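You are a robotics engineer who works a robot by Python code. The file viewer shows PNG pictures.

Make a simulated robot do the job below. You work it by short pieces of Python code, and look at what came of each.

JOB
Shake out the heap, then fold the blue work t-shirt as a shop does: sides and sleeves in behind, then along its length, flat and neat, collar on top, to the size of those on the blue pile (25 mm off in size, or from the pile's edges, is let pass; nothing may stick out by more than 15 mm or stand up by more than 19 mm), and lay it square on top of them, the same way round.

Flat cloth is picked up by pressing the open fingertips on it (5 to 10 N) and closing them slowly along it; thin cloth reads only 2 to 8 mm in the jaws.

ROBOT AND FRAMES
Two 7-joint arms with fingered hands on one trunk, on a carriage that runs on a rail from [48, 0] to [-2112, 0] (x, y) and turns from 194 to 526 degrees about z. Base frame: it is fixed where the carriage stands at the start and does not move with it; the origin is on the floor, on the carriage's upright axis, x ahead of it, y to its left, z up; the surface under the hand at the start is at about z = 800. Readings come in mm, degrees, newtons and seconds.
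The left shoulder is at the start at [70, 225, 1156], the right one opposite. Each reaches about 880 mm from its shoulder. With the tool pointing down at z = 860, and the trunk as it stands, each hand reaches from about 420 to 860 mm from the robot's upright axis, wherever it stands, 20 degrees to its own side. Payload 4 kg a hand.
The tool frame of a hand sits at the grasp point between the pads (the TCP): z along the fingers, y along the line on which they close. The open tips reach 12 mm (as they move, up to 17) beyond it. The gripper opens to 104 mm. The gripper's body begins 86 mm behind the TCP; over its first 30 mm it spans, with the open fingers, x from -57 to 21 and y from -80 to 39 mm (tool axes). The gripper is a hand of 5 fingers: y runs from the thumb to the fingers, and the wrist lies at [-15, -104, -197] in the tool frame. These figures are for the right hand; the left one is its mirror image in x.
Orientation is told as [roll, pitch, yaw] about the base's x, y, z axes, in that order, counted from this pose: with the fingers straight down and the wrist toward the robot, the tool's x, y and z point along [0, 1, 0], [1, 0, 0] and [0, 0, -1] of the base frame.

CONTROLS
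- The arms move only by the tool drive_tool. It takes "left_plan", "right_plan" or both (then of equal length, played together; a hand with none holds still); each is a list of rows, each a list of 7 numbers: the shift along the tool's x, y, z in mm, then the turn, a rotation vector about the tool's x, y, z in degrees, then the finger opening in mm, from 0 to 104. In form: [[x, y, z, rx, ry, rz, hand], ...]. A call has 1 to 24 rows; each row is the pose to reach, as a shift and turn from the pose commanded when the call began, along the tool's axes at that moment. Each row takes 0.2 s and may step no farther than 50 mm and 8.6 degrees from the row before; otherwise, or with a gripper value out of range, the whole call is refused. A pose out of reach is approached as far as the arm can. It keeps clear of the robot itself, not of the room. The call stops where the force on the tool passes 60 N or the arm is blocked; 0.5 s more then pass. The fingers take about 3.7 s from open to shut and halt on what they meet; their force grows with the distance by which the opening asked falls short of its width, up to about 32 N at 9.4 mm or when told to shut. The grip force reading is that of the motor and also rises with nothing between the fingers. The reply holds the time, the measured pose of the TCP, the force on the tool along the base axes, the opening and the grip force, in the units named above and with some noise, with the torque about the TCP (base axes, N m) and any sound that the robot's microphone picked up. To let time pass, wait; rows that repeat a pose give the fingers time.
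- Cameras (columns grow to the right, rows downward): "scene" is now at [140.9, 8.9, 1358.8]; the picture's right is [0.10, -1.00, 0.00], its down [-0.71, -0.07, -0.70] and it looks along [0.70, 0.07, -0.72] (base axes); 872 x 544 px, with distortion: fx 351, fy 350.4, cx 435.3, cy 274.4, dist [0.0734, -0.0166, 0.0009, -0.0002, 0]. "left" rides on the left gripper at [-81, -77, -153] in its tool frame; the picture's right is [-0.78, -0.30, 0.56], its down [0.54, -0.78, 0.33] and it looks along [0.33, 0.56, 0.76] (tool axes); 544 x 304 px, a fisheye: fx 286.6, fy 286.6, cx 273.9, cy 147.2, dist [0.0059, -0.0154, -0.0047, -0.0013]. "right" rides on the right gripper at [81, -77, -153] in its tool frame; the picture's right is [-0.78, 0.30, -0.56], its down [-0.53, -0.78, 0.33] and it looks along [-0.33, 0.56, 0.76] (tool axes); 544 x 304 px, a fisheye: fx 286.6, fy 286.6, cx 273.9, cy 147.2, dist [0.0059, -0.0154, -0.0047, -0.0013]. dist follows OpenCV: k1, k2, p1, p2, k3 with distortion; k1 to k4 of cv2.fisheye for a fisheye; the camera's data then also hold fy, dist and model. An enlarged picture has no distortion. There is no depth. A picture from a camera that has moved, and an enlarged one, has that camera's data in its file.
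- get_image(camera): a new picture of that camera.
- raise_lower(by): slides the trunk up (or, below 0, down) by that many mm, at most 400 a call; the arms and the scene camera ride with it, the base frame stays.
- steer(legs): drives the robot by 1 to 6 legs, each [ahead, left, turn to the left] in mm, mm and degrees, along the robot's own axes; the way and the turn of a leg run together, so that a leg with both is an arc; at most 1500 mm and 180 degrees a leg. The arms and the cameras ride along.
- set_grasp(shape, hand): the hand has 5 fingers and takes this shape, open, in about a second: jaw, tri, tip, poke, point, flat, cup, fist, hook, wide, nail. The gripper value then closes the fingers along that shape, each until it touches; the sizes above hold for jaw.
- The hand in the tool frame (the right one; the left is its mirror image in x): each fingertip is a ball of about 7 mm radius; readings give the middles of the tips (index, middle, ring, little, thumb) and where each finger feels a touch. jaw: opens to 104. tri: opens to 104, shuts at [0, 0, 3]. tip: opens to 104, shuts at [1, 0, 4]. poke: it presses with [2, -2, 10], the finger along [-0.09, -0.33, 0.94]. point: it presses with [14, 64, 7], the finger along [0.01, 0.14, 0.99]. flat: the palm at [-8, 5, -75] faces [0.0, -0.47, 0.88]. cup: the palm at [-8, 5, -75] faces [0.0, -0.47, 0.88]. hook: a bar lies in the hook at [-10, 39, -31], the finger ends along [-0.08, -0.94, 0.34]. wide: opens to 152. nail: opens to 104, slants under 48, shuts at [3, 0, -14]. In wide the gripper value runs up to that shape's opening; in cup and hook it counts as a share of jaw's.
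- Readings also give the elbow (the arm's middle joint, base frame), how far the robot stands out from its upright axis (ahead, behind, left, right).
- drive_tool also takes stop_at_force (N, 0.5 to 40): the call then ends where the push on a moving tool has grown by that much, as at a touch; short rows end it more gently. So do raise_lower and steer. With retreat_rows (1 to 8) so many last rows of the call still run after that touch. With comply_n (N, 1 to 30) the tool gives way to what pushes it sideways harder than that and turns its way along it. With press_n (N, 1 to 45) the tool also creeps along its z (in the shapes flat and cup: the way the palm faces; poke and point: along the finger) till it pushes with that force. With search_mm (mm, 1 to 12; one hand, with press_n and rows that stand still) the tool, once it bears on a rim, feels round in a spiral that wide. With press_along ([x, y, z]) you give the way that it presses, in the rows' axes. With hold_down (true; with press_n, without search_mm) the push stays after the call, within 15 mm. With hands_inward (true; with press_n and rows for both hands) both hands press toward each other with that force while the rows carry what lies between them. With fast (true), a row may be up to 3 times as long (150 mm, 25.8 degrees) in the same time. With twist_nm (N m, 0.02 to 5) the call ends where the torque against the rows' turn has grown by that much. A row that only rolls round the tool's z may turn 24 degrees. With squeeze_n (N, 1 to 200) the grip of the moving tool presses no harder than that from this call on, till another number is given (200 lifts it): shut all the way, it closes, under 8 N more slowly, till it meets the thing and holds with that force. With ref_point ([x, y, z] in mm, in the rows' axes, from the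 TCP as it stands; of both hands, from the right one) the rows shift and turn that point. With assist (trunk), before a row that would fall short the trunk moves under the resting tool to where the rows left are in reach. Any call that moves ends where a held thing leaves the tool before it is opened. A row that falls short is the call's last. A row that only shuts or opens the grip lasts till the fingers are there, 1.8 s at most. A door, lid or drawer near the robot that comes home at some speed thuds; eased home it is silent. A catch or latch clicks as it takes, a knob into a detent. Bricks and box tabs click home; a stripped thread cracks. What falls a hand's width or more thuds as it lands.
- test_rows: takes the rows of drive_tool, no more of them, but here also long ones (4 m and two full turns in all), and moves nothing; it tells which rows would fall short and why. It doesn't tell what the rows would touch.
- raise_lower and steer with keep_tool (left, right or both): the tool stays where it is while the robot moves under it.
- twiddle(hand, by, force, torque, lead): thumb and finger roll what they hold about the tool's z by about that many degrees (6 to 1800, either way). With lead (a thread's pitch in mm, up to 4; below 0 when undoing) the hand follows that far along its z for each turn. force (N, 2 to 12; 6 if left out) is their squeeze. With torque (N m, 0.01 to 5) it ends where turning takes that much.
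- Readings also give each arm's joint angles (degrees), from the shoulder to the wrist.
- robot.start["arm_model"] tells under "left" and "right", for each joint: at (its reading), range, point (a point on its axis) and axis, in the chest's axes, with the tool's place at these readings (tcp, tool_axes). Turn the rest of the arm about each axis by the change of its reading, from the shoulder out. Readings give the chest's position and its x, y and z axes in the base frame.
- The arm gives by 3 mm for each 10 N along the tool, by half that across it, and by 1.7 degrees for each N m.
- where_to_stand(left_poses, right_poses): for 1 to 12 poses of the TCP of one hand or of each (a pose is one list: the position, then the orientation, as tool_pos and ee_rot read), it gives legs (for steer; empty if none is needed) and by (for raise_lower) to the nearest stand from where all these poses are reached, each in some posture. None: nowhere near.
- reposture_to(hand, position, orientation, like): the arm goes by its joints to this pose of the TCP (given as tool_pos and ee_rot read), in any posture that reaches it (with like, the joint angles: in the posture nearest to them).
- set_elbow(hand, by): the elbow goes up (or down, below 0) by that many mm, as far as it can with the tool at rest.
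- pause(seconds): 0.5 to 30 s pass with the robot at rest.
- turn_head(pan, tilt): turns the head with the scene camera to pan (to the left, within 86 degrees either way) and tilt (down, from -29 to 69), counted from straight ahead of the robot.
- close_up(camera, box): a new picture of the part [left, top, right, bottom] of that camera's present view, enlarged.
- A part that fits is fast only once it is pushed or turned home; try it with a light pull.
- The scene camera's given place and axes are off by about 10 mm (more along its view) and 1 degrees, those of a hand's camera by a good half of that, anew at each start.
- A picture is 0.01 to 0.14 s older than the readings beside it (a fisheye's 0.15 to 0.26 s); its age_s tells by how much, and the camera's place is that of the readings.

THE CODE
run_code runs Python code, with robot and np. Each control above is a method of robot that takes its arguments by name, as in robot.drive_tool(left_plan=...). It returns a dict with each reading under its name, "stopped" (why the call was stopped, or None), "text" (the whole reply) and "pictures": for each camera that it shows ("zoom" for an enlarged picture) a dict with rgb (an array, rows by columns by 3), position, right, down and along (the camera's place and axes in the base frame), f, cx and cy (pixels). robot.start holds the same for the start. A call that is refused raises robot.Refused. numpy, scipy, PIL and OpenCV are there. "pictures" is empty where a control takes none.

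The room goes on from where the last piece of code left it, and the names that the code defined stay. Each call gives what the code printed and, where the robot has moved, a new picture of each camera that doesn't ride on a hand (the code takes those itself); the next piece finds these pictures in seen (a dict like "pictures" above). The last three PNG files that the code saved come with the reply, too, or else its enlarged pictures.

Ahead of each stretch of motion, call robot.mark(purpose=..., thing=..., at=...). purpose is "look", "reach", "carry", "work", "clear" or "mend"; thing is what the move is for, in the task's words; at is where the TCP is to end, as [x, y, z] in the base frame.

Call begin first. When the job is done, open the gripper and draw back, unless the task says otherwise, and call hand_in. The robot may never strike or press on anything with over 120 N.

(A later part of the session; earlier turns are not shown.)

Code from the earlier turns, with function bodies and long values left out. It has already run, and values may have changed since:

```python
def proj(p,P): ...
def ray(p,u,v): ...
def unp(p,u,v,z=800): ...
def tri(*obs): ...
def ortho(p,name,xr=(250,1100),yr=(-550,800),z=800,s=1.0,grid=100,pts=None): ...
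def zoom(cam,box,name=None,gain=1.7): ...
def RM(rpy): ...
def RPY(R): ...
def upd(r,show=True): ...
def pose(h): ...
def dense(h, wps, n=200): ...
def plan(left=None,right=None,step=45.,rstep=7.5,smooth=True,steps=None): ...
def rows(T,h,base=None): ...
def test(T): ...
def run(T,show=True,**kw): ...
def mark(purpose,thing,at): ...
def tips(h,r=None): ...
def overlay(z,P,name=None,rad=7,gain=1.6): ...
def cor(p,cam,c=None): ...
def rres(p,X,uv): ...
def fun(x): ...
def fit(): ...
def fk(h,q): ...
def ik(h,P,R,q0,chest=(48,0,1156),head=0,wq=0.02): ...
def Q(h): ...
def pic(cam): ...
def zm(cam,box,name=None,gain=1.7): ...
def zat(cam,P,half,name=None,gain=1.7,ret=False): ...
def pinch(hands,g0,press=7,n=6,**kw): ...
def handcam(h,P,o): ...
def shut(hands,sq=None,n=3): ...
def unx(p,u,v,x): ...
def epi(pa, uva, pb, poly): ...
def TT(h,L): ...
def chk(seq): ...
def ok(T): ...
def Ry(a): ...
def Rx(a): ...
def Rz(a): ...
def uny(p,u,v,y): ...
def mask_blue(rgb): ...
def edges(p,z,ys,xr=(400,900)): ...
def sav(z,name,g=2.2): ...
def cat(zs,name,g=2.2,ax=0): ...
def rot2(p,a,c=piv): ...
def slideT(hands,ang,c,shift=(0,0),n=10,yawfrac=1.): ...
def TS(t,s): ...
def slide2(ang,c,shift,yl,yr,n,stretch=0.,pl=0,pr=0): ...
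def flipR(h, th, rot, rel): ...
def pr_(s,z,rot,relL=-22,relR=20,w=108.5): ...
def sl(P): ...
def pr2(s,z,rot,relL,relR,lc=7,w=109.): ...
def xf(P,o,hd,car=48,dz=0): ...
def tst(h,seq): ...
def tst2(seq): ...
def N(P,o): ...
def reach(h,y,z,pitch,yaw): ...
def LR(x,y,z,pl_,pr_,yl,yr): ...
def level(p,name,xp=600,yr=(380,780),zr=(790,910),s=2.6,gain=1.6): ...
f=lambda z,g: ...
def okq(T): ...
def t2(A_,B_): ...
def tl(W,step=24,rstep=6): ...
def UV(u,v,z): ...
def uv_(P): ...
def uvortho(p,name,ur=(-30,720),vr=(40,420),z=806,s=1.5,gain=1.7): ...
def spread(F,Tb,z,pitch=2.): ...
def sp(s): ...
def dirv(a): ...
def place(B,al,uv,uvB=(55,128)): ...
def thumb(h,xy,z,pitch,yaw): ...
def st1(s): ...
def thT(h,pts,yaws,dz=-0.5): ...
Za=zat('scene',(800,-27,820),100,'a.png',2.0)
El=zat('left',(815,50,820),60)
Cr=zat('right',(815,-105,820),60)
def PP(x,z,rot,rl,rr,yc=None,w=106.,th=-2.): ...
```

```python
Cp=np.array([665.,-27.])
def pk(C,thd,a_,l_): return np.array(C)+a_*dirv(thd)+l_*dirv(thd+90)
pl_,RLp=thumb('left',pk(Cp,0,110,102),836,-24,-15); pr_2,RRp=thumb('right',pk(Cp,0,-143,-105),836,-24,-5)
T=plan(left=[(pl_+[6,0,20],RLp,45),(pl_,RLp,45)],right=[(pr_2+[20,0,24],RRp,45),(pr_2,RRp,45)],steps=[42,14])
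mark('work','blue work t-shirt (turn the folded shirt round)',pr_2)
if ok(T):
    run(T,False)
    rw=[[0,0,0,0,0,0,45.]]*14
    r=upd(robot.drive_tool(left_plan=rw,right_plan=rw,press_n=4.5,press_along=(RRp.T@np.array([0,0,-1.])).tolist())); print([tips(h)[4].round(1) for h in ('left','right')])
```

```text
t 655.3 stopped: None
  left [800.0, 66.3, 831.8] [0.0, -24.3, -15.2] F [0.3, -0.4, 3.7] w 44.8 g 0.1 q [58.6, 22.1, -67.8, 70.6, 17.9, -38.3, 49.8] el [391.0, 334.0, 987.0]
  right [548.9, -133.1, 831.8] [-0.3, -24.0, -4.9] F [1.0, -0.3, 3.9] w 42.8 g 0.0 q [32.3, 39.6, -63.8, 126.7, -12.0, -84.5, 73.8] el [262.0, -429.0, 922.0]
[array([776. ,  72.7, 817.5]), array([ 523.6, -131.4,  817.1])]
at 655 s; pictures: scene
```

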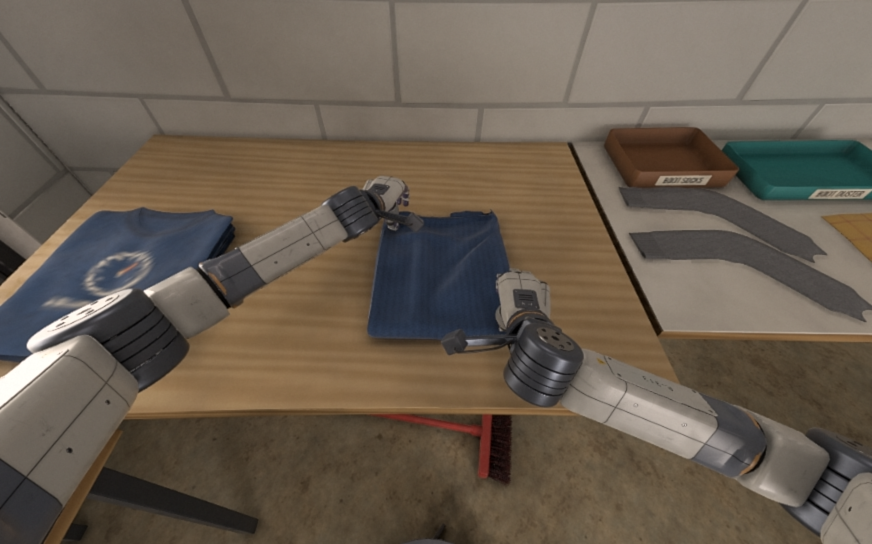

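```python
def turnT(C0_,C1_,ang,dyl,dyr,n=16,dz=-0.8,st=0.004):
    ss=np.arange(1,n+1)/n; ss=ss*ss*(3-2*ss)*0.4+ss*0.6; T={}
    for h,dy in (('left',dyl),('right',dyr)):
        t=tips(h)[4][:2]; y0=RPY(pose(h)[1])[2]
        T[h]=thT(h,[np.array(C0_)+(np.array(C1_)-C0_)*s+rot2(t-C0_,ang*s,np.zeros(2))*(1+st*min(1,3*s)) for s in ss],y0+dy*ss,dz)
    return T
C1=np.array([690.,-80.])
T=turnT(Cp,C1,80,25,30)
if ok(T):
    mark('work','blue work t-shirt (turn the folded shirt round)',T['right'][-1][0])
    r=run(T)
    ortho(pic('scene'),'o.png',xr=(400,1000),yr=(-380,250),z=815,s=1.5,grid=50)
```

```text
t 659.6 stopped: None
  left [635.6, 51.7, 831.9] [-0.1, -24.5, 9.8] F [1.4, 0.7, 4.5] w 45.9 g 0.1 q [42.4, 20.8, -66.0, 104.7, -12.3, -86.8, 74.4] el [337.0, 327.0, 914.0]
  right [790.6, -225.6, 831.5] [-0.3, -23.9, 24.9] F [-1.0, 0.1, 3.4] w 44.2 g 0.1 q [72.5, 42.3, -92.1, 69.6, 66.1, -12.1, 17.5] el [361.0, -440.0, 1067.0]
at 660 s; pictures: scene, o.png
```

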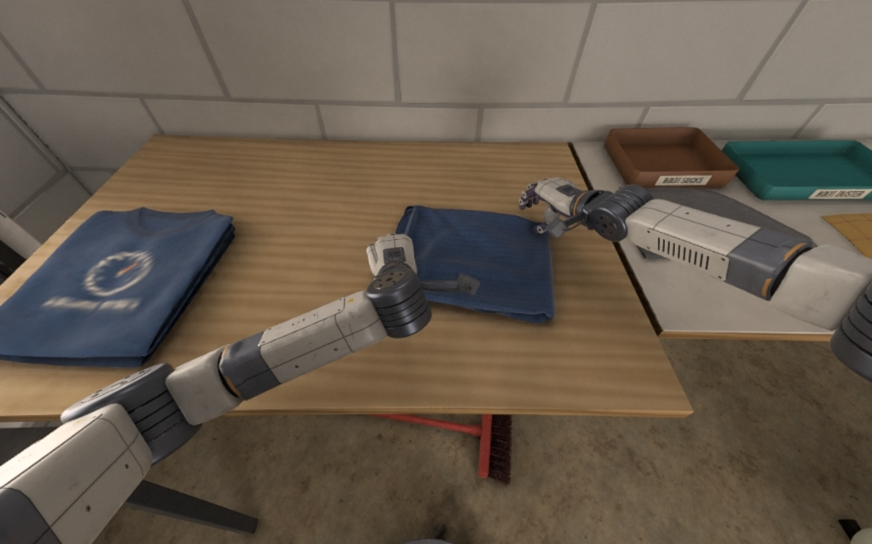

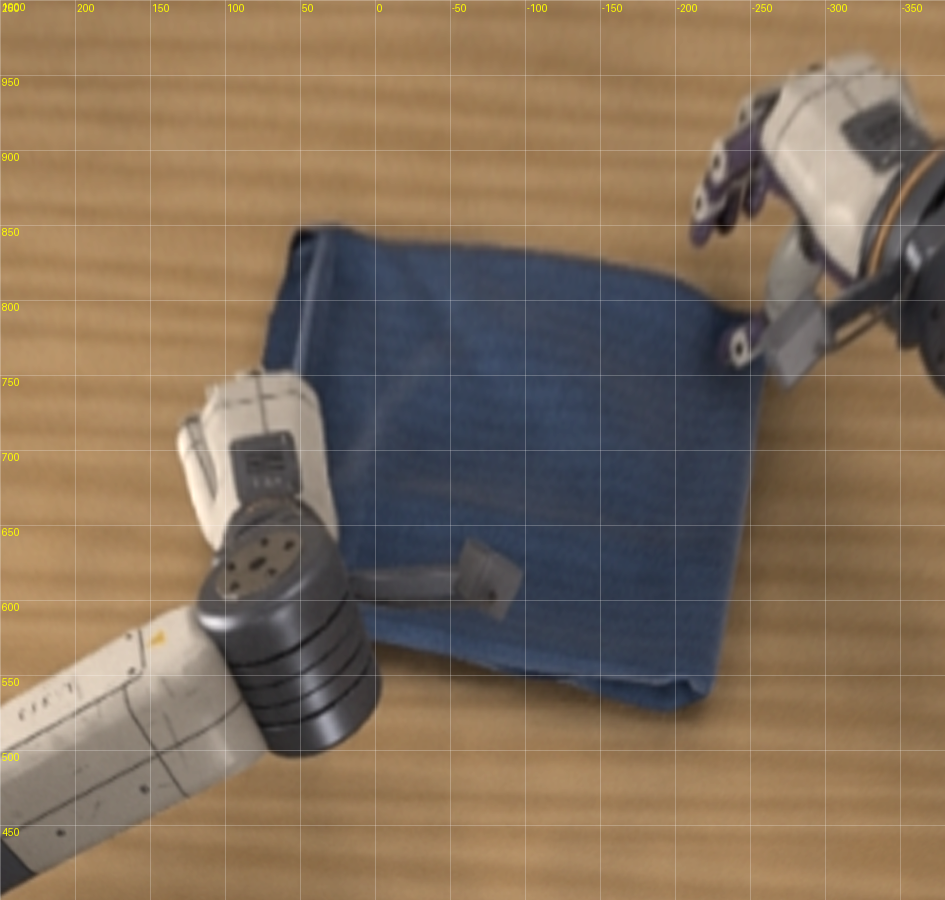

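```python
PL,RL=pose('left'); PR,RR=pose('right')
pl_,RLp=thumb('left',pk(C1,80,80,-101),838,-24,-25); pr_2,RRp=thumb('right',pk(C1,80,-141,104),838,-24,-10)
T=plan(left=[(PL+[4,0,34],RL,45),(pl_+[-14,4,22],RLp,45),(pl_,RLp,45)],right=[(PR+[-4,0,36],RR,45),(pr_2+[14,-4,22],RRp,45),(pr_2,RRp,45)],steps=[22,44,14])
if ok(T):
    run(T,False)
    rw=[[0,0,0,0,0,0,45.]]*16
    r=upd(robot.drive_tool(left_plan=rw,right_plan=rw,press_n=4.5,press_along=(RRp.T@np.array([0,0,-1.])).tolist()),False); print([(tips(h)[4].round(1),r[h+'_wrist_force']) for h in ('left','right')])
    C2=np.array([710.,-128.])
    T=turnT(C1,C2,75.5,20,20)
    if min(r['left_wrist_force'][2],r['right_wrist_force'][2])>2.5 and ok(T):
        mark('work','blue work t-shirt (turn the folded shirt round)',T['right'][-1][0])
        r=run(T)
        ortho(pic('scene'),'o.png',xr=(400,1000),yr=(-380,250),z=815,s=1.5,grid=50)
```

```text
[(array([804.2, -21.2, 817.5]), [0.3, 0.3, 4.4]), (array([ 565. , -199.9,  817.9]), [0.3, 0.9, 3.5])]
t 672.2 stopped: None
  left [707.7, -3.8, 831.5] [-0.2, -23.9, -4.8] F [2.0, 0.1, 5.2] w 45.9 g 0.1 q [46.6, 14.5, -61.5, 88.4, -4.1, -65.4, 61.6] el [361.0, 292.0, 926.0]
  right [819.8, -276.8, 832.1] [0.1, -23.8, 9.9] F [-1.4, 0.4, 2.8] w 44.5 g 0.1 q [66.6, 40.5, -80.1, 64.9, 40.3, -21.4, 41.2] el [359.0, -432.0, 1043.0]
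at 672 s; pictures: scene, o.png
```

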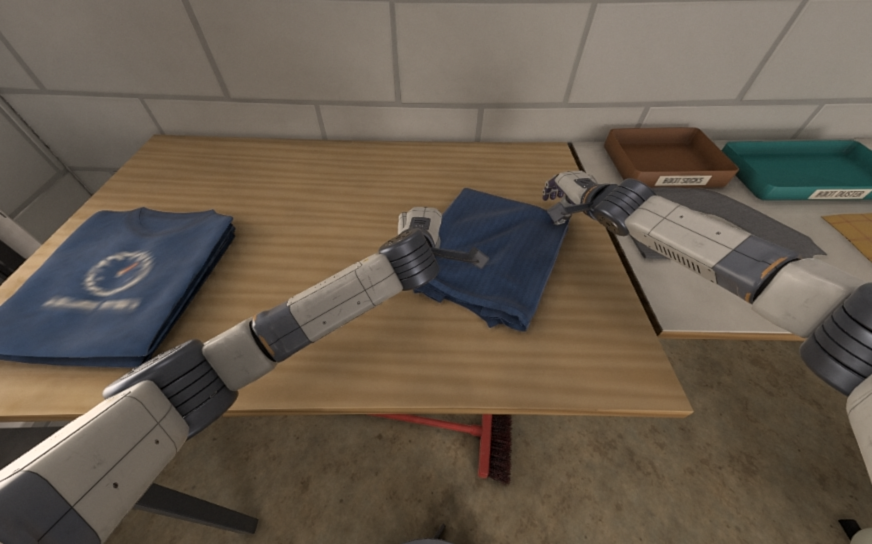

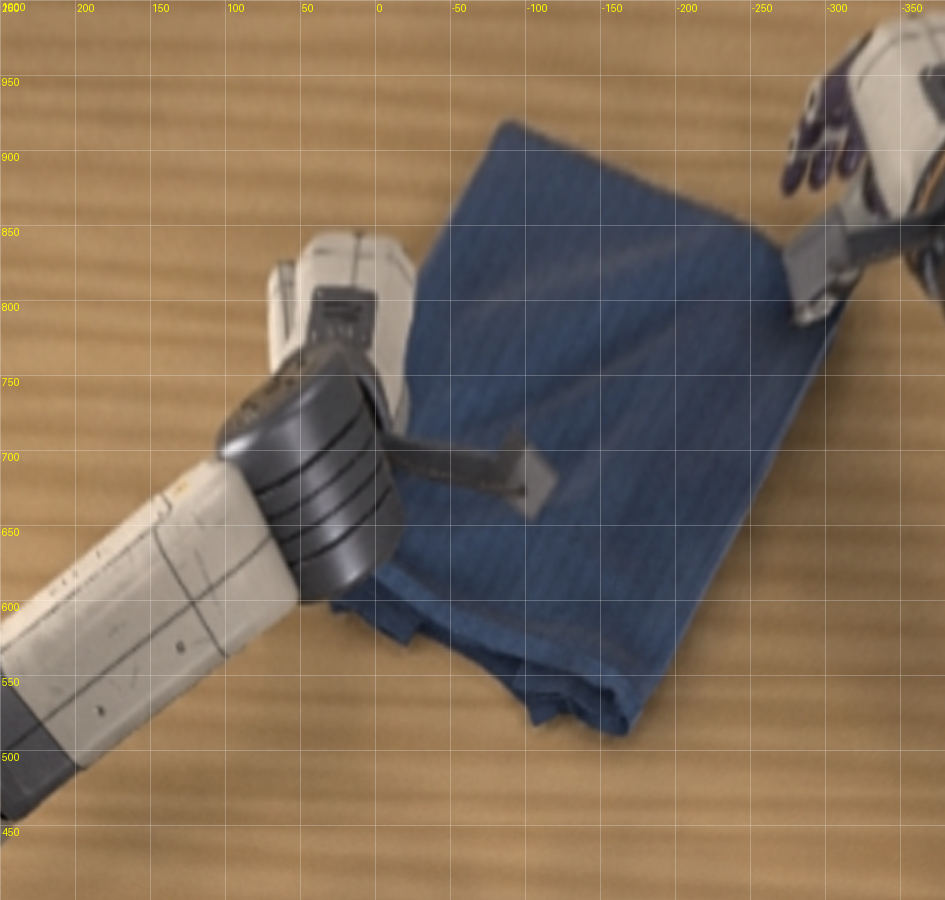

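```python
Za=zat('scene',(560,-70,815),110,'a.png',2.0)
mark('carry','blue work t-shirt (folded, to the table edge)',(440,290,831))
RRp=pose('right')[1]; rw=[[0,0,0,0,0,0,45.]]*2
try:
    r=upd(robot.drive_tool(left_plan=rw,right_plan=rw,press_n=5,hold_down=True,press_along=(RRp.T@np.array([0,0,-1.])).tolist()),False)
except robot.Refused as e: print(e)
print(r['left_wrist_force'],r['right_wrist_force'])
r=upd(robot.steer(legs=[[-197,44,26.3]])); print(r['robot x, y, heading'],r['text'][:150])
ortho(pic('scene'),'o.png',xr=(250,800),yr=(-150,450),z=812,s=1.5,grid=50)
```

```text
[1.9, 0.0, 4.5] [-1.1, 0.8, 3.9]
t 681.7 stopped: None
  left [441.7, 281.1, 832.0] [-0.5, -23.8, 20.7] F [1.9, -1.6, 5.1] w 45.9 g 0.0 q [46.6, 14.4, -61.5, 88.4, -4.0, -65.4, 61.8] el [2.0, 400.0, 926.0]
  right [661.3, 84.2, 831.8] [-0.1, -23.9, 35.4] F [0.8, -0.6, 4.1] w 44.5 g 0.0 q [66.5, 40.4, -80.1, 64.6, 40.1, -21.1, 41.1] el [311.0, -253.0, 1043.0]
[-159.5, -4.6, 25.2] time: 681.7
left_tool_pos: [441.7, 281.1, 832.0]
left_ee_rot: [-0.5, -23.8, 20.7]
left_wrist_force: [1.9, -1.6, 5.1]
left_moment: [-0.07, 0.04, 0.03]
at 682 s; pictures: scene, a.png, o.png
```

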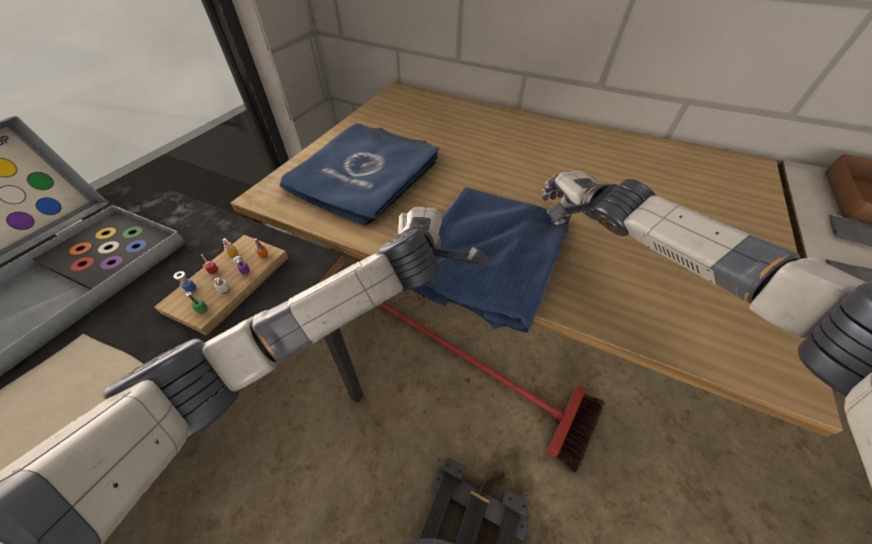

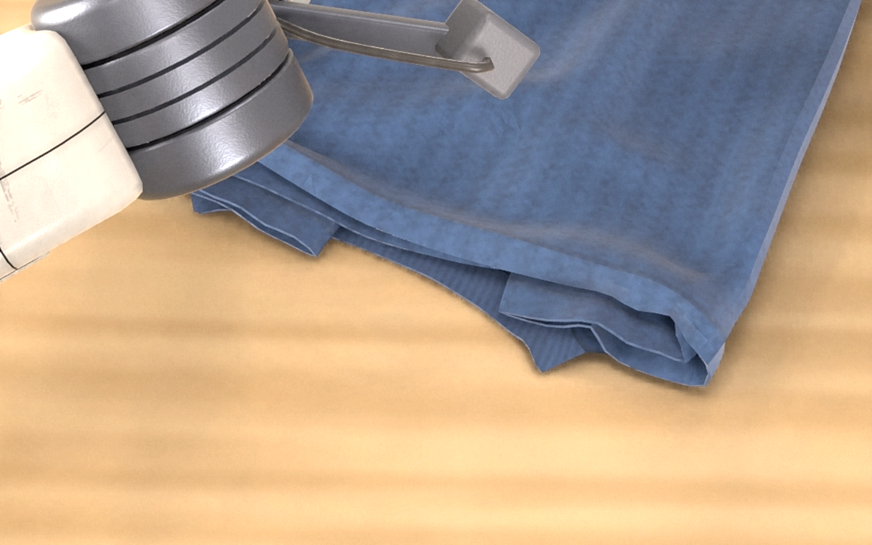

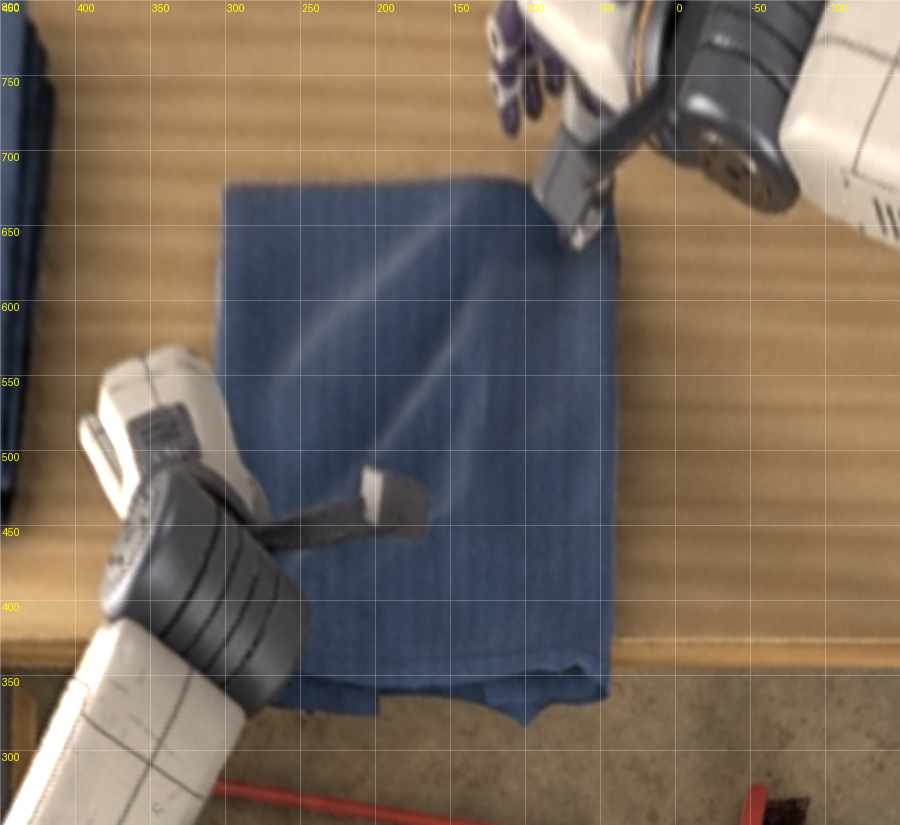

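```python
PL,RL=pose('left'); PR,RR=pose('right')
T=plan(left=[(PL+[-8,0,-0.8],RL,45)],right=[(PR+[-8,0,-0.8],RR,45)],step=5,smooth=False); run(T,False)
mark('reach','blue work t-shirt (folded, at its shoulder corners)',(370,67,810))
T=plan(left=[(PL+[-14,0,28],RL,50),((372,275,885),(0,-46,20),60),((305,262,862),(0,-66,20),70),((278,250,800),(0,-78,20),76)],
       right=[(PR+[-14,0,34],RR,50),((470,45,892),(0,-44,40),60),((325,18,868),(0,-66,42),70),((300,5,800),(0,-78,42),76)],steps=[22,44,40,30])
if ok(T):
    run(T)
    El=zat('left',(350,265,790),85); Cr=zat('right',(350,80,790),85); cat([El,Cr],'c.png',1.6,1)
    Es=zat('scene',(350,172,795),115,'a.png',2.0)
    S1=zm('scene',[370,160,620,350]); ortho(S1,'o.png',xr=(270,740),yr=(-30,380),z=812,s=2.0,grid=50)
```

```text
t 687.6 stopped: None
  left [278.1, 250.6, 798.6] [1.3, -77.7, 18.5] F [0.1, 0.0, -0.1] w 76.4 g 0.1 q [20.2, 25.5, -78.6, 91.5, -96.1, -76.0, 117.1] el [-147.0, 397.0, 853.0]
  right [299.5, 5.8, 799.0] [0.8, -77.7, 41.1] F [-0.1, 1.0, -0.3] w 77.3 g 0.1 q [-14.7, 45.4, -42.3, 104.2, -126.8, -59.4, 150.3] el [52.0, -406.0, 904.0]
at 688 s; pictures: scene, c.png, a.png, o.png
```

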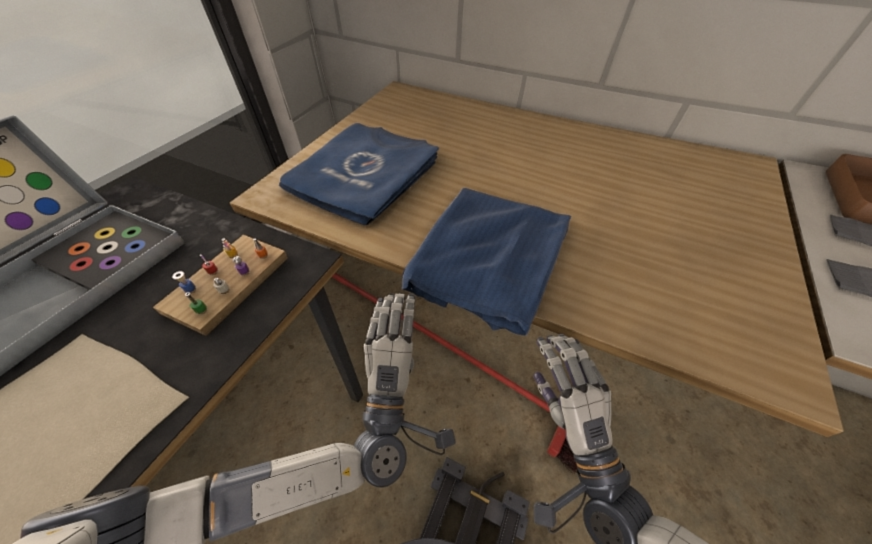

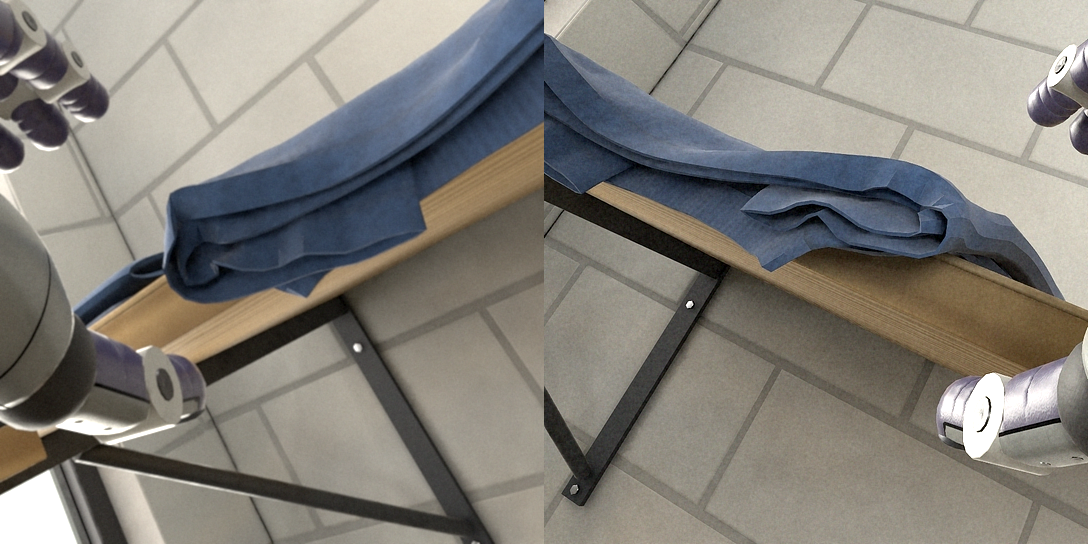

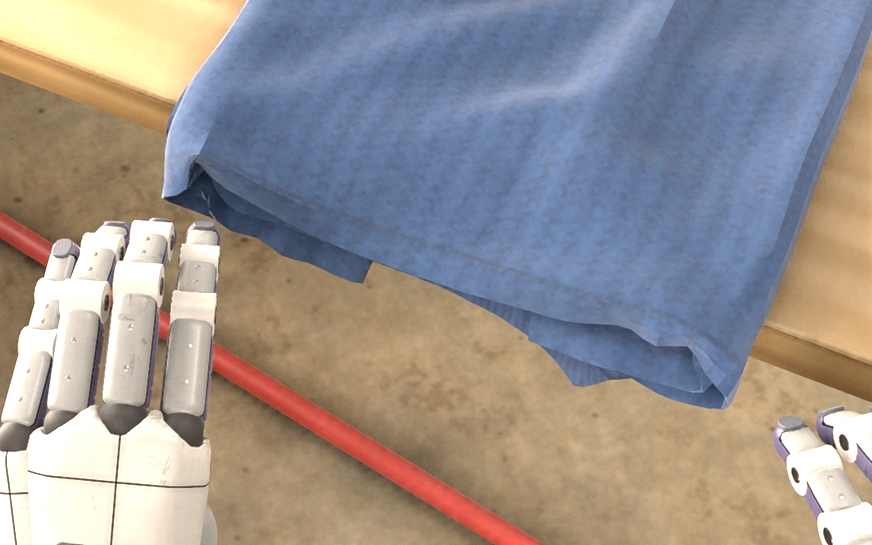

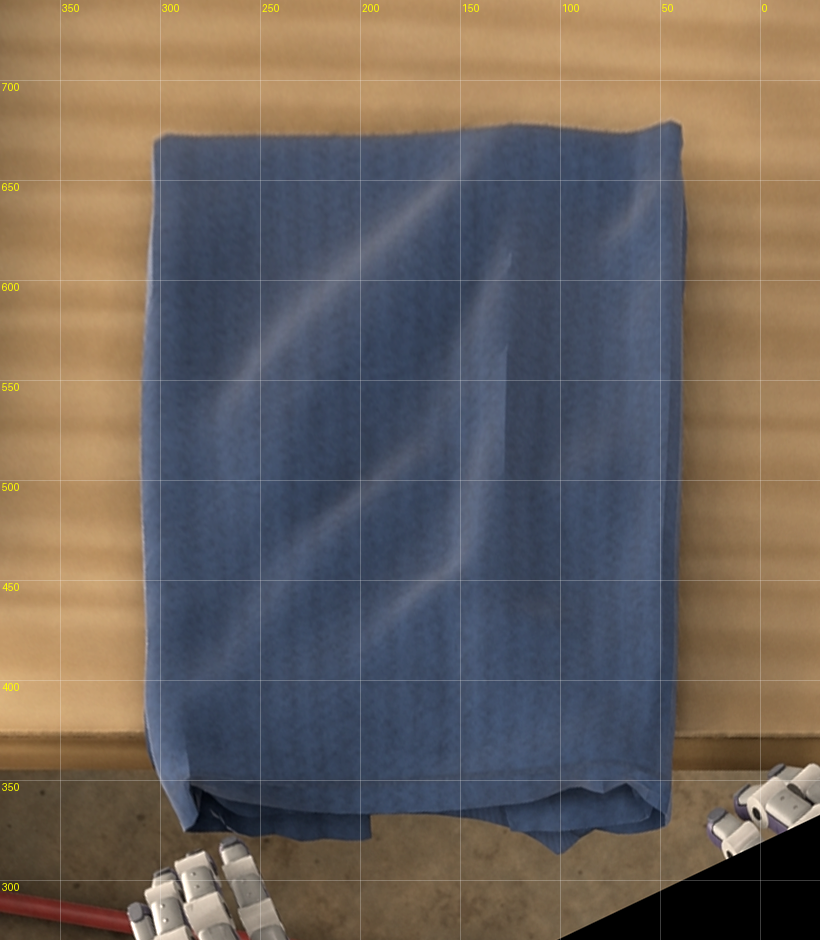

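```python
print('L corner',tri((El,170,282),(Es,163,196)),'L top',tri((El,178,222),(Es,200,160)))
print('L flap',tri((El,424,231),(Es,362,282)))
print('R corner',tri((Cr,398,253),(Es,724,408)),'R tip',tri((Cr,226,270),(Es,578,386)),'R top',tri((Cr,345,189),(Es,690,345)))
for x in (335,345,355): print(x,unx(El,307,297,x).round())
Zl=zat('left',(355,270,785),45,'a.png',1.7); Zr=zat('right',(355,70,790),45,'b.png',1.7)
```

```text
L corner (array([340.64, 296.49, 789.57]), [1.1, 1.1]) L top (array([350.7 , 284.68, 808.97]), [0.9, 0.9])
L flap (array([353.89, 206.69, 761.89]), [0.3, 0.3])
R corner (array([339.87,  44.57, 794.87]), [1.4, 1.4]) R tip (array([342.64, 101.96, 766.67]), [1.5, 1.5]) R top (array([346.88,  70.73, 811.65]), [5.2, 5.2])
335 [335. 242. 761.]
345 [345. 248. 761.]
355 [355. 254. 762.]
at 688 s; pictures: a.png, b.png
```

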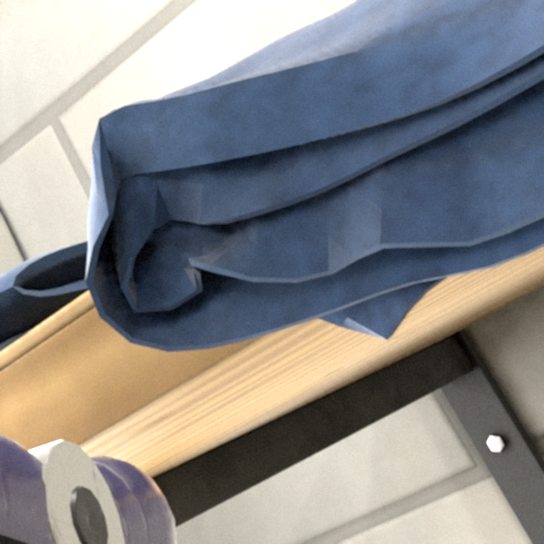

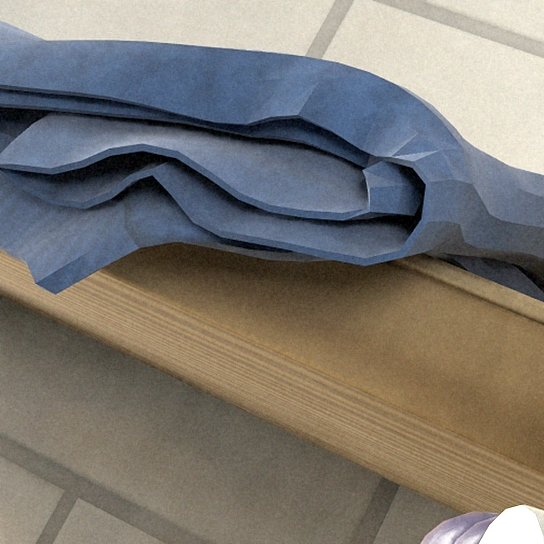

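```python
T=plan(left=[((335,262,796),(0,-74,20),80),((382,277,795),(0,-72,20),80)],right=[((345,28,796),(0,-74,42),80),((385,58,795),(0,-72,42),80)],step=24)
if ok(T):
    r=run(T,False)
    rw=[[0,0,0,0,0,0,80.]]*14
    r=upd(robot.drive_tool(left_plan=rw,right_plan=rw,press_n=4,press_along=(pose('right')[1].T@np.array([0,0,-1.])).tolist())); print(tips('left').round(),tips('right').round())
    if min(r['left_wrist_force'][2],r['right_wrist_force'][2])>2:
        PL,RL=pose('left'); PR,RR=pose('right')
        mark('work','blue work t-shirt (draw it over the edge)',PR+[-15,0,0])
        run(plan(left=[(PL+[-17,0,-1],RL,80)],right=[(PR+[-14,0,-1],RR,80)],step=6,smooth=False))
    El=zat('left',(355,265,785),70); Cr=zat('right',(355,80,785),70); cat([El,Cr],'c.png',1.6,1)
    Es=zat('scene',(350,172,795),115,'a.png',2.0)
```

```text
t 692.7 stopped: None
  left [381.9, 277.6, 772.5] [-0.6, -72.4, 20.8] F [0.6, -0.1, 1.5] w 80.9 g 0.0 q [28.4, 16.2, -74.3, 73.4, -89.3, -66.2, 123.7] el [-80.0, 371.0, 858.0]
  right [384.4, 58.1, 770.8] [-0.5, -72.3, 42.8] F [0.7, 1.2, 1.4] w 79.8 g 0.0 q [-0.5, 38.9, -43.4, 93.0, -123.4, -47.2, 153.4] el [94.0, -353.0, 874.0]
[[401. 278. 817.]
 [395. 294. 817.]
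 [385. 309. 818.]
 [368. 317. 821.]
 [371. 274. 726.]] [[393.  74. 815.]
 [405.  63. 816.]
 [413.  47. 816.]
 [414.  28. 819.]
 [376.  50. 724.]]
at 693 s; pictures: scene, c.png, a.png
```

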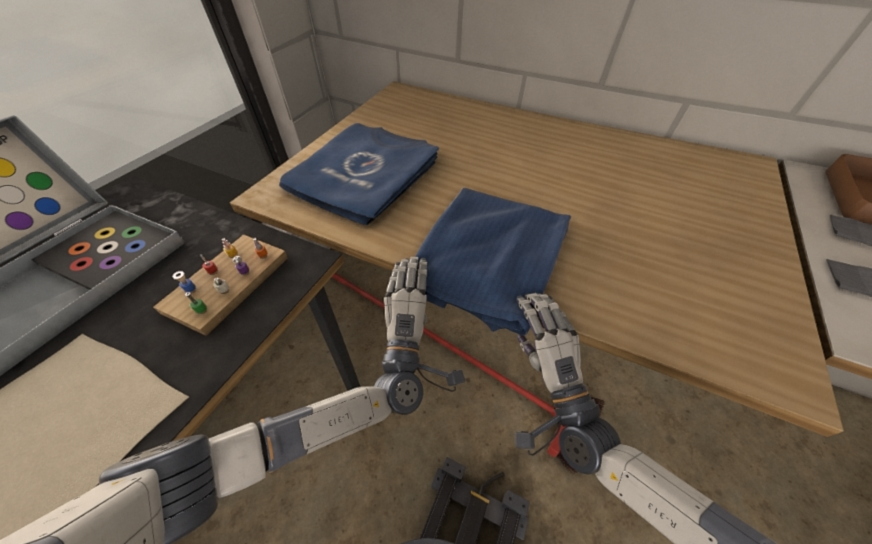

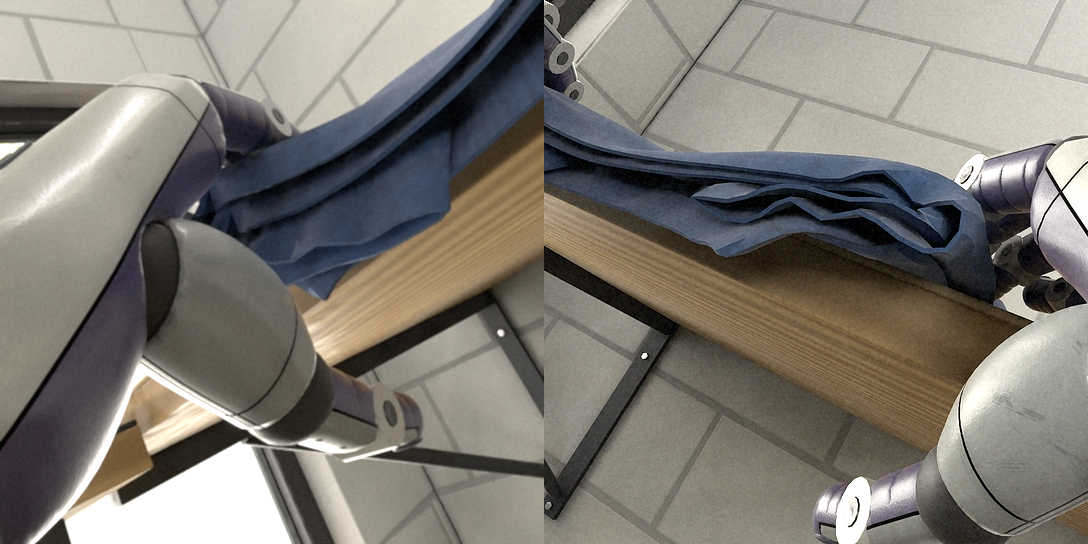

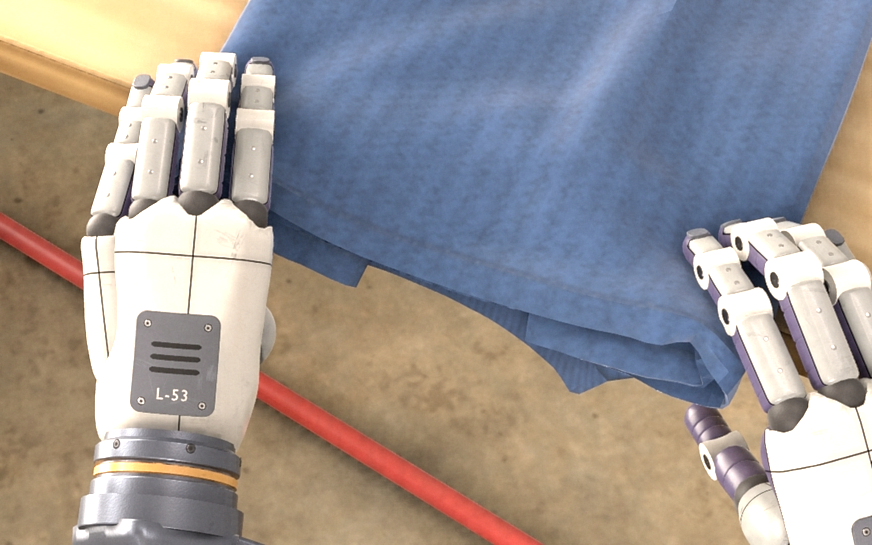

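```python
rw=[[0,0,0,0,0,0,80.]]*4
r=upd(robot.drive_tool(left_plan=rw,right_plan=rw,press_n=4,press_along=(pose('right')[1].T@np.array([0,0,-1.])).tolist()),False); print(r['left_wrist_force'],r['right_wrist_force'])
if min(r['left_wrist_force'][2],r['right_wrist_force'][2])>2:
    PL,RL=pose('left'); PR,RR=pose('right')
    mark('work','blue work t-shirt (draw it over the edge)',PR+[-15,0,0])
    run(plan(left=[(PL+[-17,0,-1.5],RL,80)],right=[(PR+[-15,0,-1.5],RR,80)],step=6,smooth=False))
El=zat('left',(355,265,785),70); Cr=zat('right',(355,80,785),70); cat([El,Cr],'c.png',1.6,1)
Es=zat('scene',(350,172,795),115,'a.png',2.0)
```

```text
[1.1, 0.0, 3.1] [1.0, 1.5, 3.3]
t 695.2 stopped: None
  left [364.1, 277.3, 770.6] [-0.6, -72.5, 20.8] F [0.6, -0.4, 3.9] w 80.6 g 0.1 q [26.7, 18.1, -74.5, 76.3, -89.9, -67.3, 123.1] el [-93.0, 377.0, 856.0]
  right [370.0, 57.9, 769.5] [-0.6, -72.5, 42.8] F [1.4, 0.7, 5.0] w 81.2 g 0.0 q [-2.1, 38.8, -43.7, 94.1, -123.5, -48.2, 152.1] el [87.0, -355.0, 874.0]
at 696 s; pictures: scene, c.png, a.png
```

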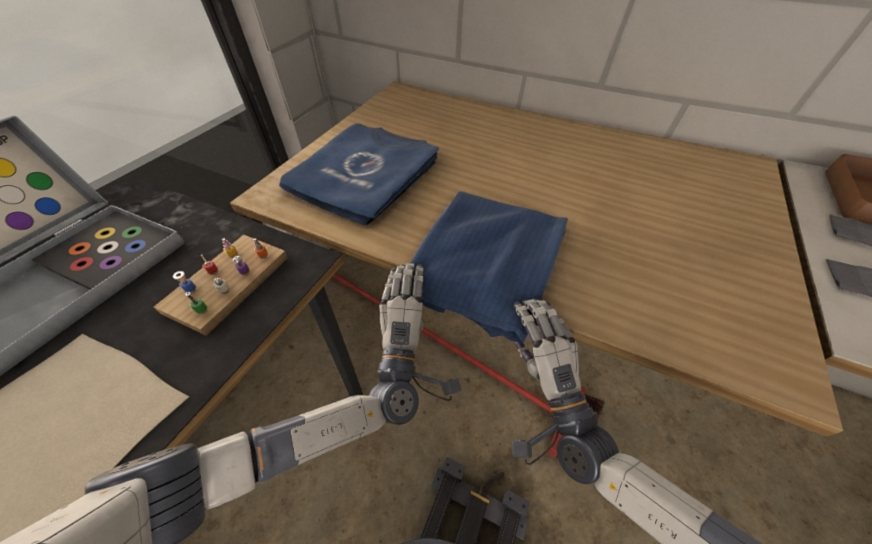

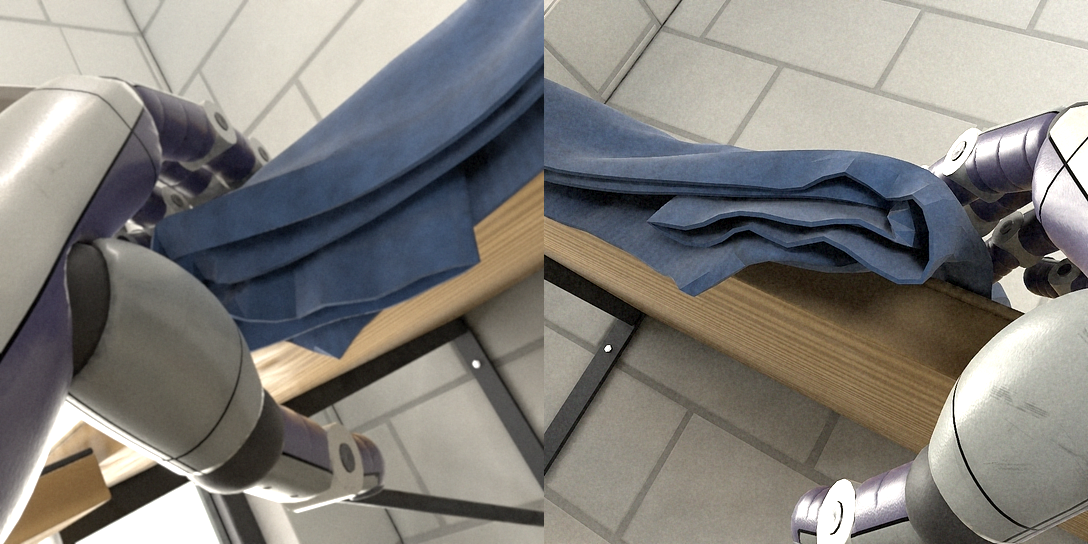

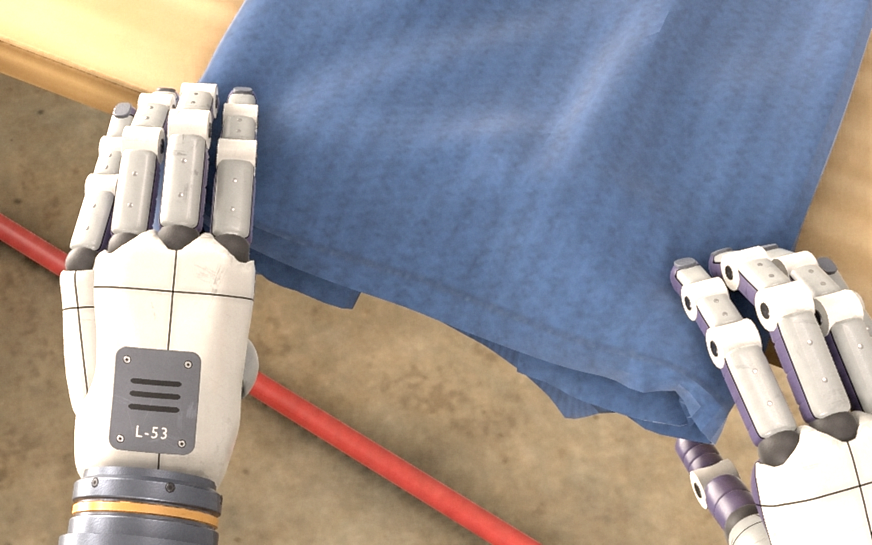

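```python
mark('reach','blue work t-shirt (folded, at its shoulder corners)',(369,65,810))
T=plan(left=[((367,278,780),(0,-75,20),80),((375,282,787),(0,-80,20),76),((373,282,801),None,62),((368,281,809),None,46)],
       right=[((371,59,780),(0,-75,42),80),((375,68,787),(0,-80,42),76),((373,67,802),None,62),((369,65,811),None,46)],steps=[12,10,7,4],smooth=False)
if ok(T):
    r=run(T,False); print(r['left_wrist_force'],r['right_wrist_force'])
    if not r['stopped']:
        r=shut(['left','right'],22,3); print(r['left_fingertips'],r['right_fingertips'])
    El=zat('left',(355,268,800),70); Cr=zat('right',(355,75,800),70); cat([El,Cr],'c.png',1.6,1)
    Es=zat('scene',(355,172,800),115,'a.png',2.0)
```

```text
[0.1, -0.1, -0.5] [-0.1, 1.0, -0.5]
t 701.5 stopped: None
  left [368.4, 280.6, 810.8] [-0.1, -80.1, 20.3] F [0.5, -0.4, 5.9] w 0.0 g 21.8 q [28.5, 18.3, -74.5, 76.8, -94.8, -70.4, 124.7] el [-86.0, 382.0, 861.0]
  right [368.6, 64.8, 809.8] [0.4, -79.9, 41.9] F [0.3, 1.5, 2.8] w 0.0 g 21.7 q [-0.7, 38.5, -44.0, 95.9, -125.6, -52.9, 152.4] el [92.0, -351.0, 873.0]
[[-6.8, 3.8, 5.1], [13.2, 3.6, 5.8], [27.9, 0.3, 0.2], [42.8, 1.2, -11.8], [-0.5, -15.3, 2.4]] [[5.6, 5.3, 4.9], [-11.7, 5.4, 6.3], [-28.0, 2.1, 1.0], [-41.3, 1.2, -11.9], [1.3, -13.6, 2.6]]
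at 702 s; pictures: scene, c.png, a.png
```

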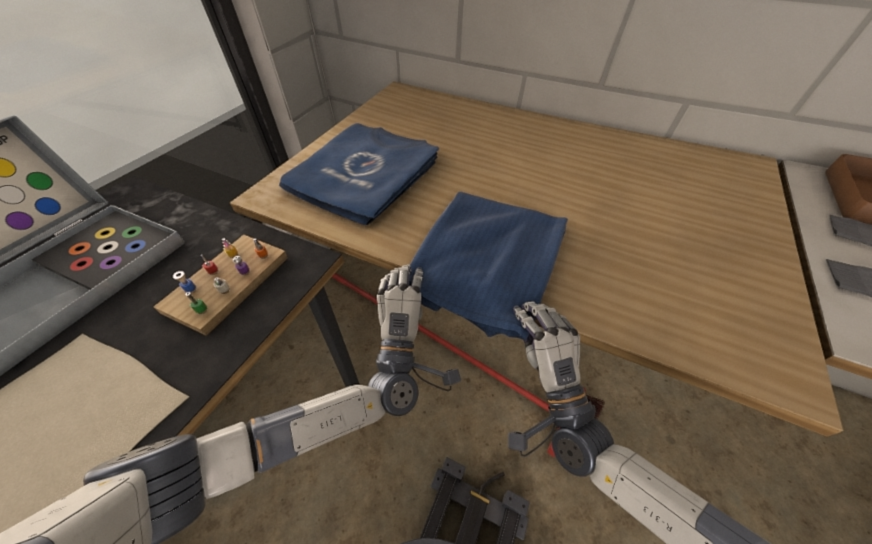

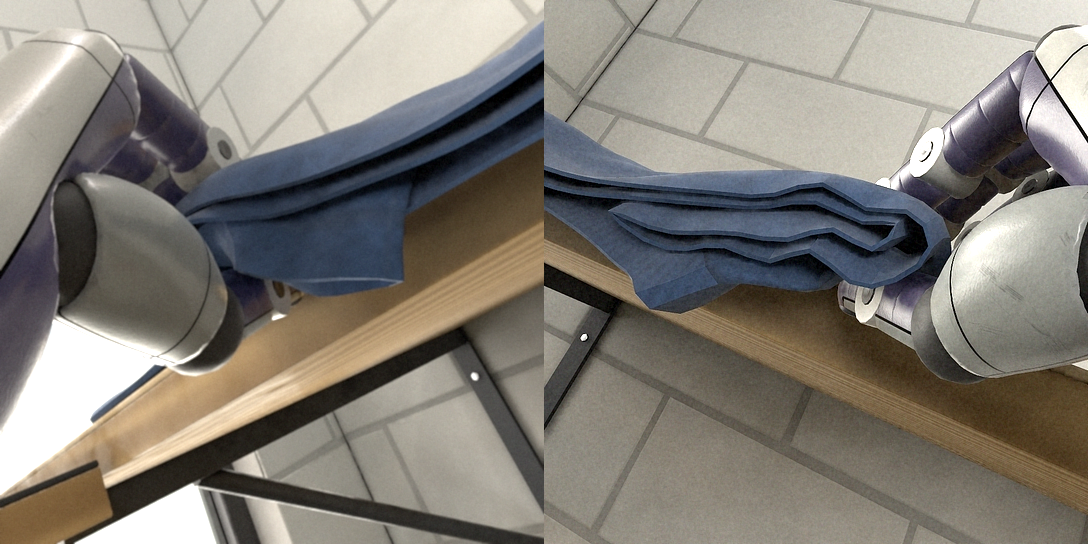

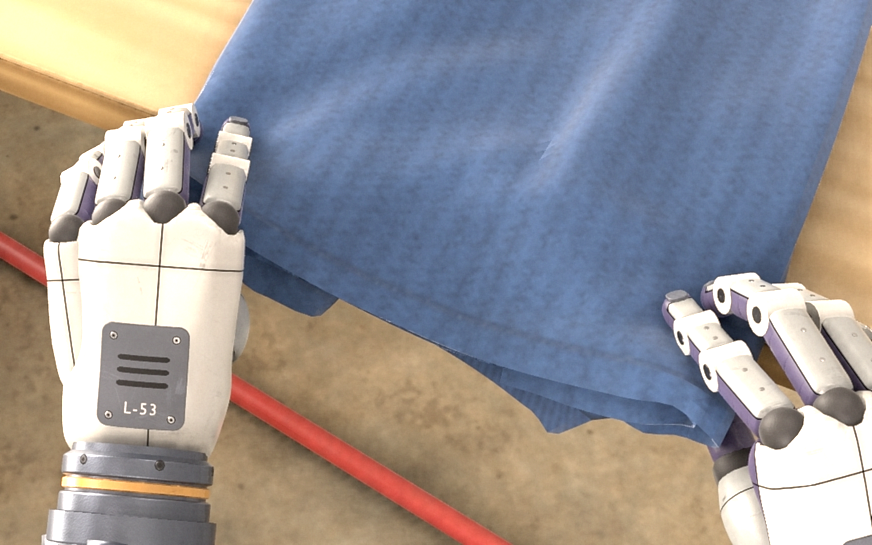

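```python
rl,rr=20.3,42.
def P2(x,z,rot,yc=None,th=None,w=108.):
    return PP(x,z,rot,rl,rr,yc,w,-2. if th is None else th)
for cz,rot in [(1148,50),(1148,60),(1300,62)]:
  print(cz,rot)
  seq=[((-160,0,1148),25,*P2(385,880,18,173,0)),((-160,0,1148),25,*P2(470,1010,45,173,0)),
     ((-160,0,cz),25,*P2(490,1170,rot,200,0)),((-160,0,cz),25,*P2(330,1175,rot,470,-9)),
     ((48,0,cz),32,*P2(470,1175,rot)),((48,0,cz),32,*P2(560,1110,rot)),((48,0,cz),32,*P2(660,1040,rot))]
  chk(seq)
```

```text
1148 50
 l q[33, 24, -68, 101, -62, -59, 88] e0 el[-82, 420, 885] wr[169, 221, 878] r q[-6, 41, -31, 118, -88, -31, 128] e0 el[81, -375, 886] wr[223, -88, 860]
 l q[62, 14, -61, 96, -2, -72, 46] e0 el[50, 420, 998] wr[277, 221, 1106] r q[36, 62, -43, 125, 3, -44, 94] e0 el[225, -391, 1016] wr[317, -88, 1066]
 l q[81, 10, -52, 84, 18, -80, 31] e0 el[95, 413, 1106] wr[306, 248, 1282] r q[67, 54, -43, 118, 37, -61, 77] e0 el[291, -334, 1078] wr[342, -61, 1239]
 l q[69, 48, -32, 92, 57, -63, -3] e0 el[-89, 551, 1081] wr[156, 547, 1288] r q[82, 0, -66, 102, 6, -101, 98] e0 el[296, -13, 1110] wr[143, 235, 1244]
 l q[70, 49, -31, 85, 61, -61, -10] e0 el[47, 557, 1085] wr[288, 619, 1288] r q[83, -6, -67, 94, 5, -98, 99] e0 el[483, 68, 1117] wr[313, 309, 1244]
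 l q[70, 37, -36, 73, 53, -52, -12] e0 el[110, 535, 1066] wr[378, 617, 1223] r q[77, 4, -70, 90, 2, -84, 100] e0 el[510, 21, 1079] wr[403, 306, 1179]
 l q[73, 21, -40, 46, 53, -38, -23] e0 el[194, 488, 1071] wr[478, 614, 1153] r q[72, 9, -71, 79, -1, -65, 103] e0 el[521, -12, 1052] wr[503, 303, 1109]
1148 60
 l q[33, 24, -68, 101, -62, -59, 88] e0 el[-82, 420, 885] wr[169, 221, 878] r q[-6, 41, -31, 118, -88, -31, 128] e0 el[81, -375, 886] wr[223, -88, 860]
 l q[62, 14, -61, 96, -2, -72, 46] e0 el[50, 420, 998] wr[277, 221, 1106] r q[36, 62, -43, 125, 3, -44, 94] e0 el[225, -391, 1016] wr[317, -88, 1066]
 l q[85, 6, -51, 76, 26, -85, 24] e0 el[108, 395, 1133] wr[328, 248, 1313] r q[70, 53, -43, 114, 48, -67, 76] e0 el[299, -323, 1088] wr[357, -61, 1264]
 l q[75, 42, -32, 86, 55, -76, -9] e0 el[-53, 540, 1096] wr[178, 543, 1318] r q[85, 1, -65, 100, 17, -101, 105] e0 el[300, -18, 1129] wr[157, 233, 1269]
 l q[76, 43, -31, 79, 58, -74, -15] e0 el[84, 551, 1101] wr[310, 619, 1318] r q[87, -5, -66, 92, 16, -98, 105] e0 el[488, 64, 1137] wr[328, 308, 1269]
 l q[75, 32, -36, 66, 51, -63, -17] e0 el[142, 526, 1086] wr[400, 616, 1253] r q[80, 4, -68, 89, 13, -84, 104] e0 el[515, 20, 1096] wr[418, 305, 1204]
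 l q[80, 16, -38, 35, 50, -47, -28] e0 el[224, 470, 1105] wr[500, 613, 1183] r q[75, 9, -70, 77, 11, -66, 102] e0 el[525, -11, 1067] wr[518, 302, 1134]
1300 62
 l q[33, 24, -68, 101, -62, -59, 88] e0 el[-82, 420, 885] wr[169, 221, 878] r q[-6, 41, -31, 118, -88, -31, 128] e0 el[81, -375, 886] wr[223, -88, 860]
 l q[62, 14, -61, 96, -2, -72, 46] e0 el[50, 420, 998] wr[277, 221, 1106] r q[36, 62, -43, 125, 3, -44, 94] e0 el[225, -391, 1016] wr[317, -88, 1066]
 l q[71, 10, -58, 82, 18, -78, 31] e0 el[83, 408, 1199] wr[333, 248, 1318] r q[51, 56, -47, 117, 32, -51, 85] e0 el[263, -355, 1183] wr[360, -61, 1268]
 l q[61, 51, -43, 92, 54, -57, -2] e0 el[-115, 551, 1204] wr[183, 542, 1323] r q[61, 2, -67, 104, -4, -94, 103] e0 el[267, -39, 1141] wr[161, 232, 1273]
 l q[62, 52, -43, 86, 59, -55, -9] e0 el[23, 554, 1209] wr[315, 618, 1323] r q[62, -4, -67, 95, -5, -92, 104] e0 el[461, 42, 1150] wr[331, 308, 1273]
 l q[64, 37, -47, 67, 53, -46, -13] e0 el[105, 528, 1189] wr[405, 616, 1258] r q[59, 4, -67, 87, -5, -75, 105] e0 el[480, 0, 1133] wr[421, 305, 1208]
 l q[72, 13, -46, 24, 61, -31, -37] e0 el[229, 452, 1211] wr[505, 613, 1188] r q[58, 7, -67, 69, -5, -54, 107] e0 el[487, -16, 1128] wr[521, 302, 1138]
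at 702 s; pictures: none, as the robot has not moved
```

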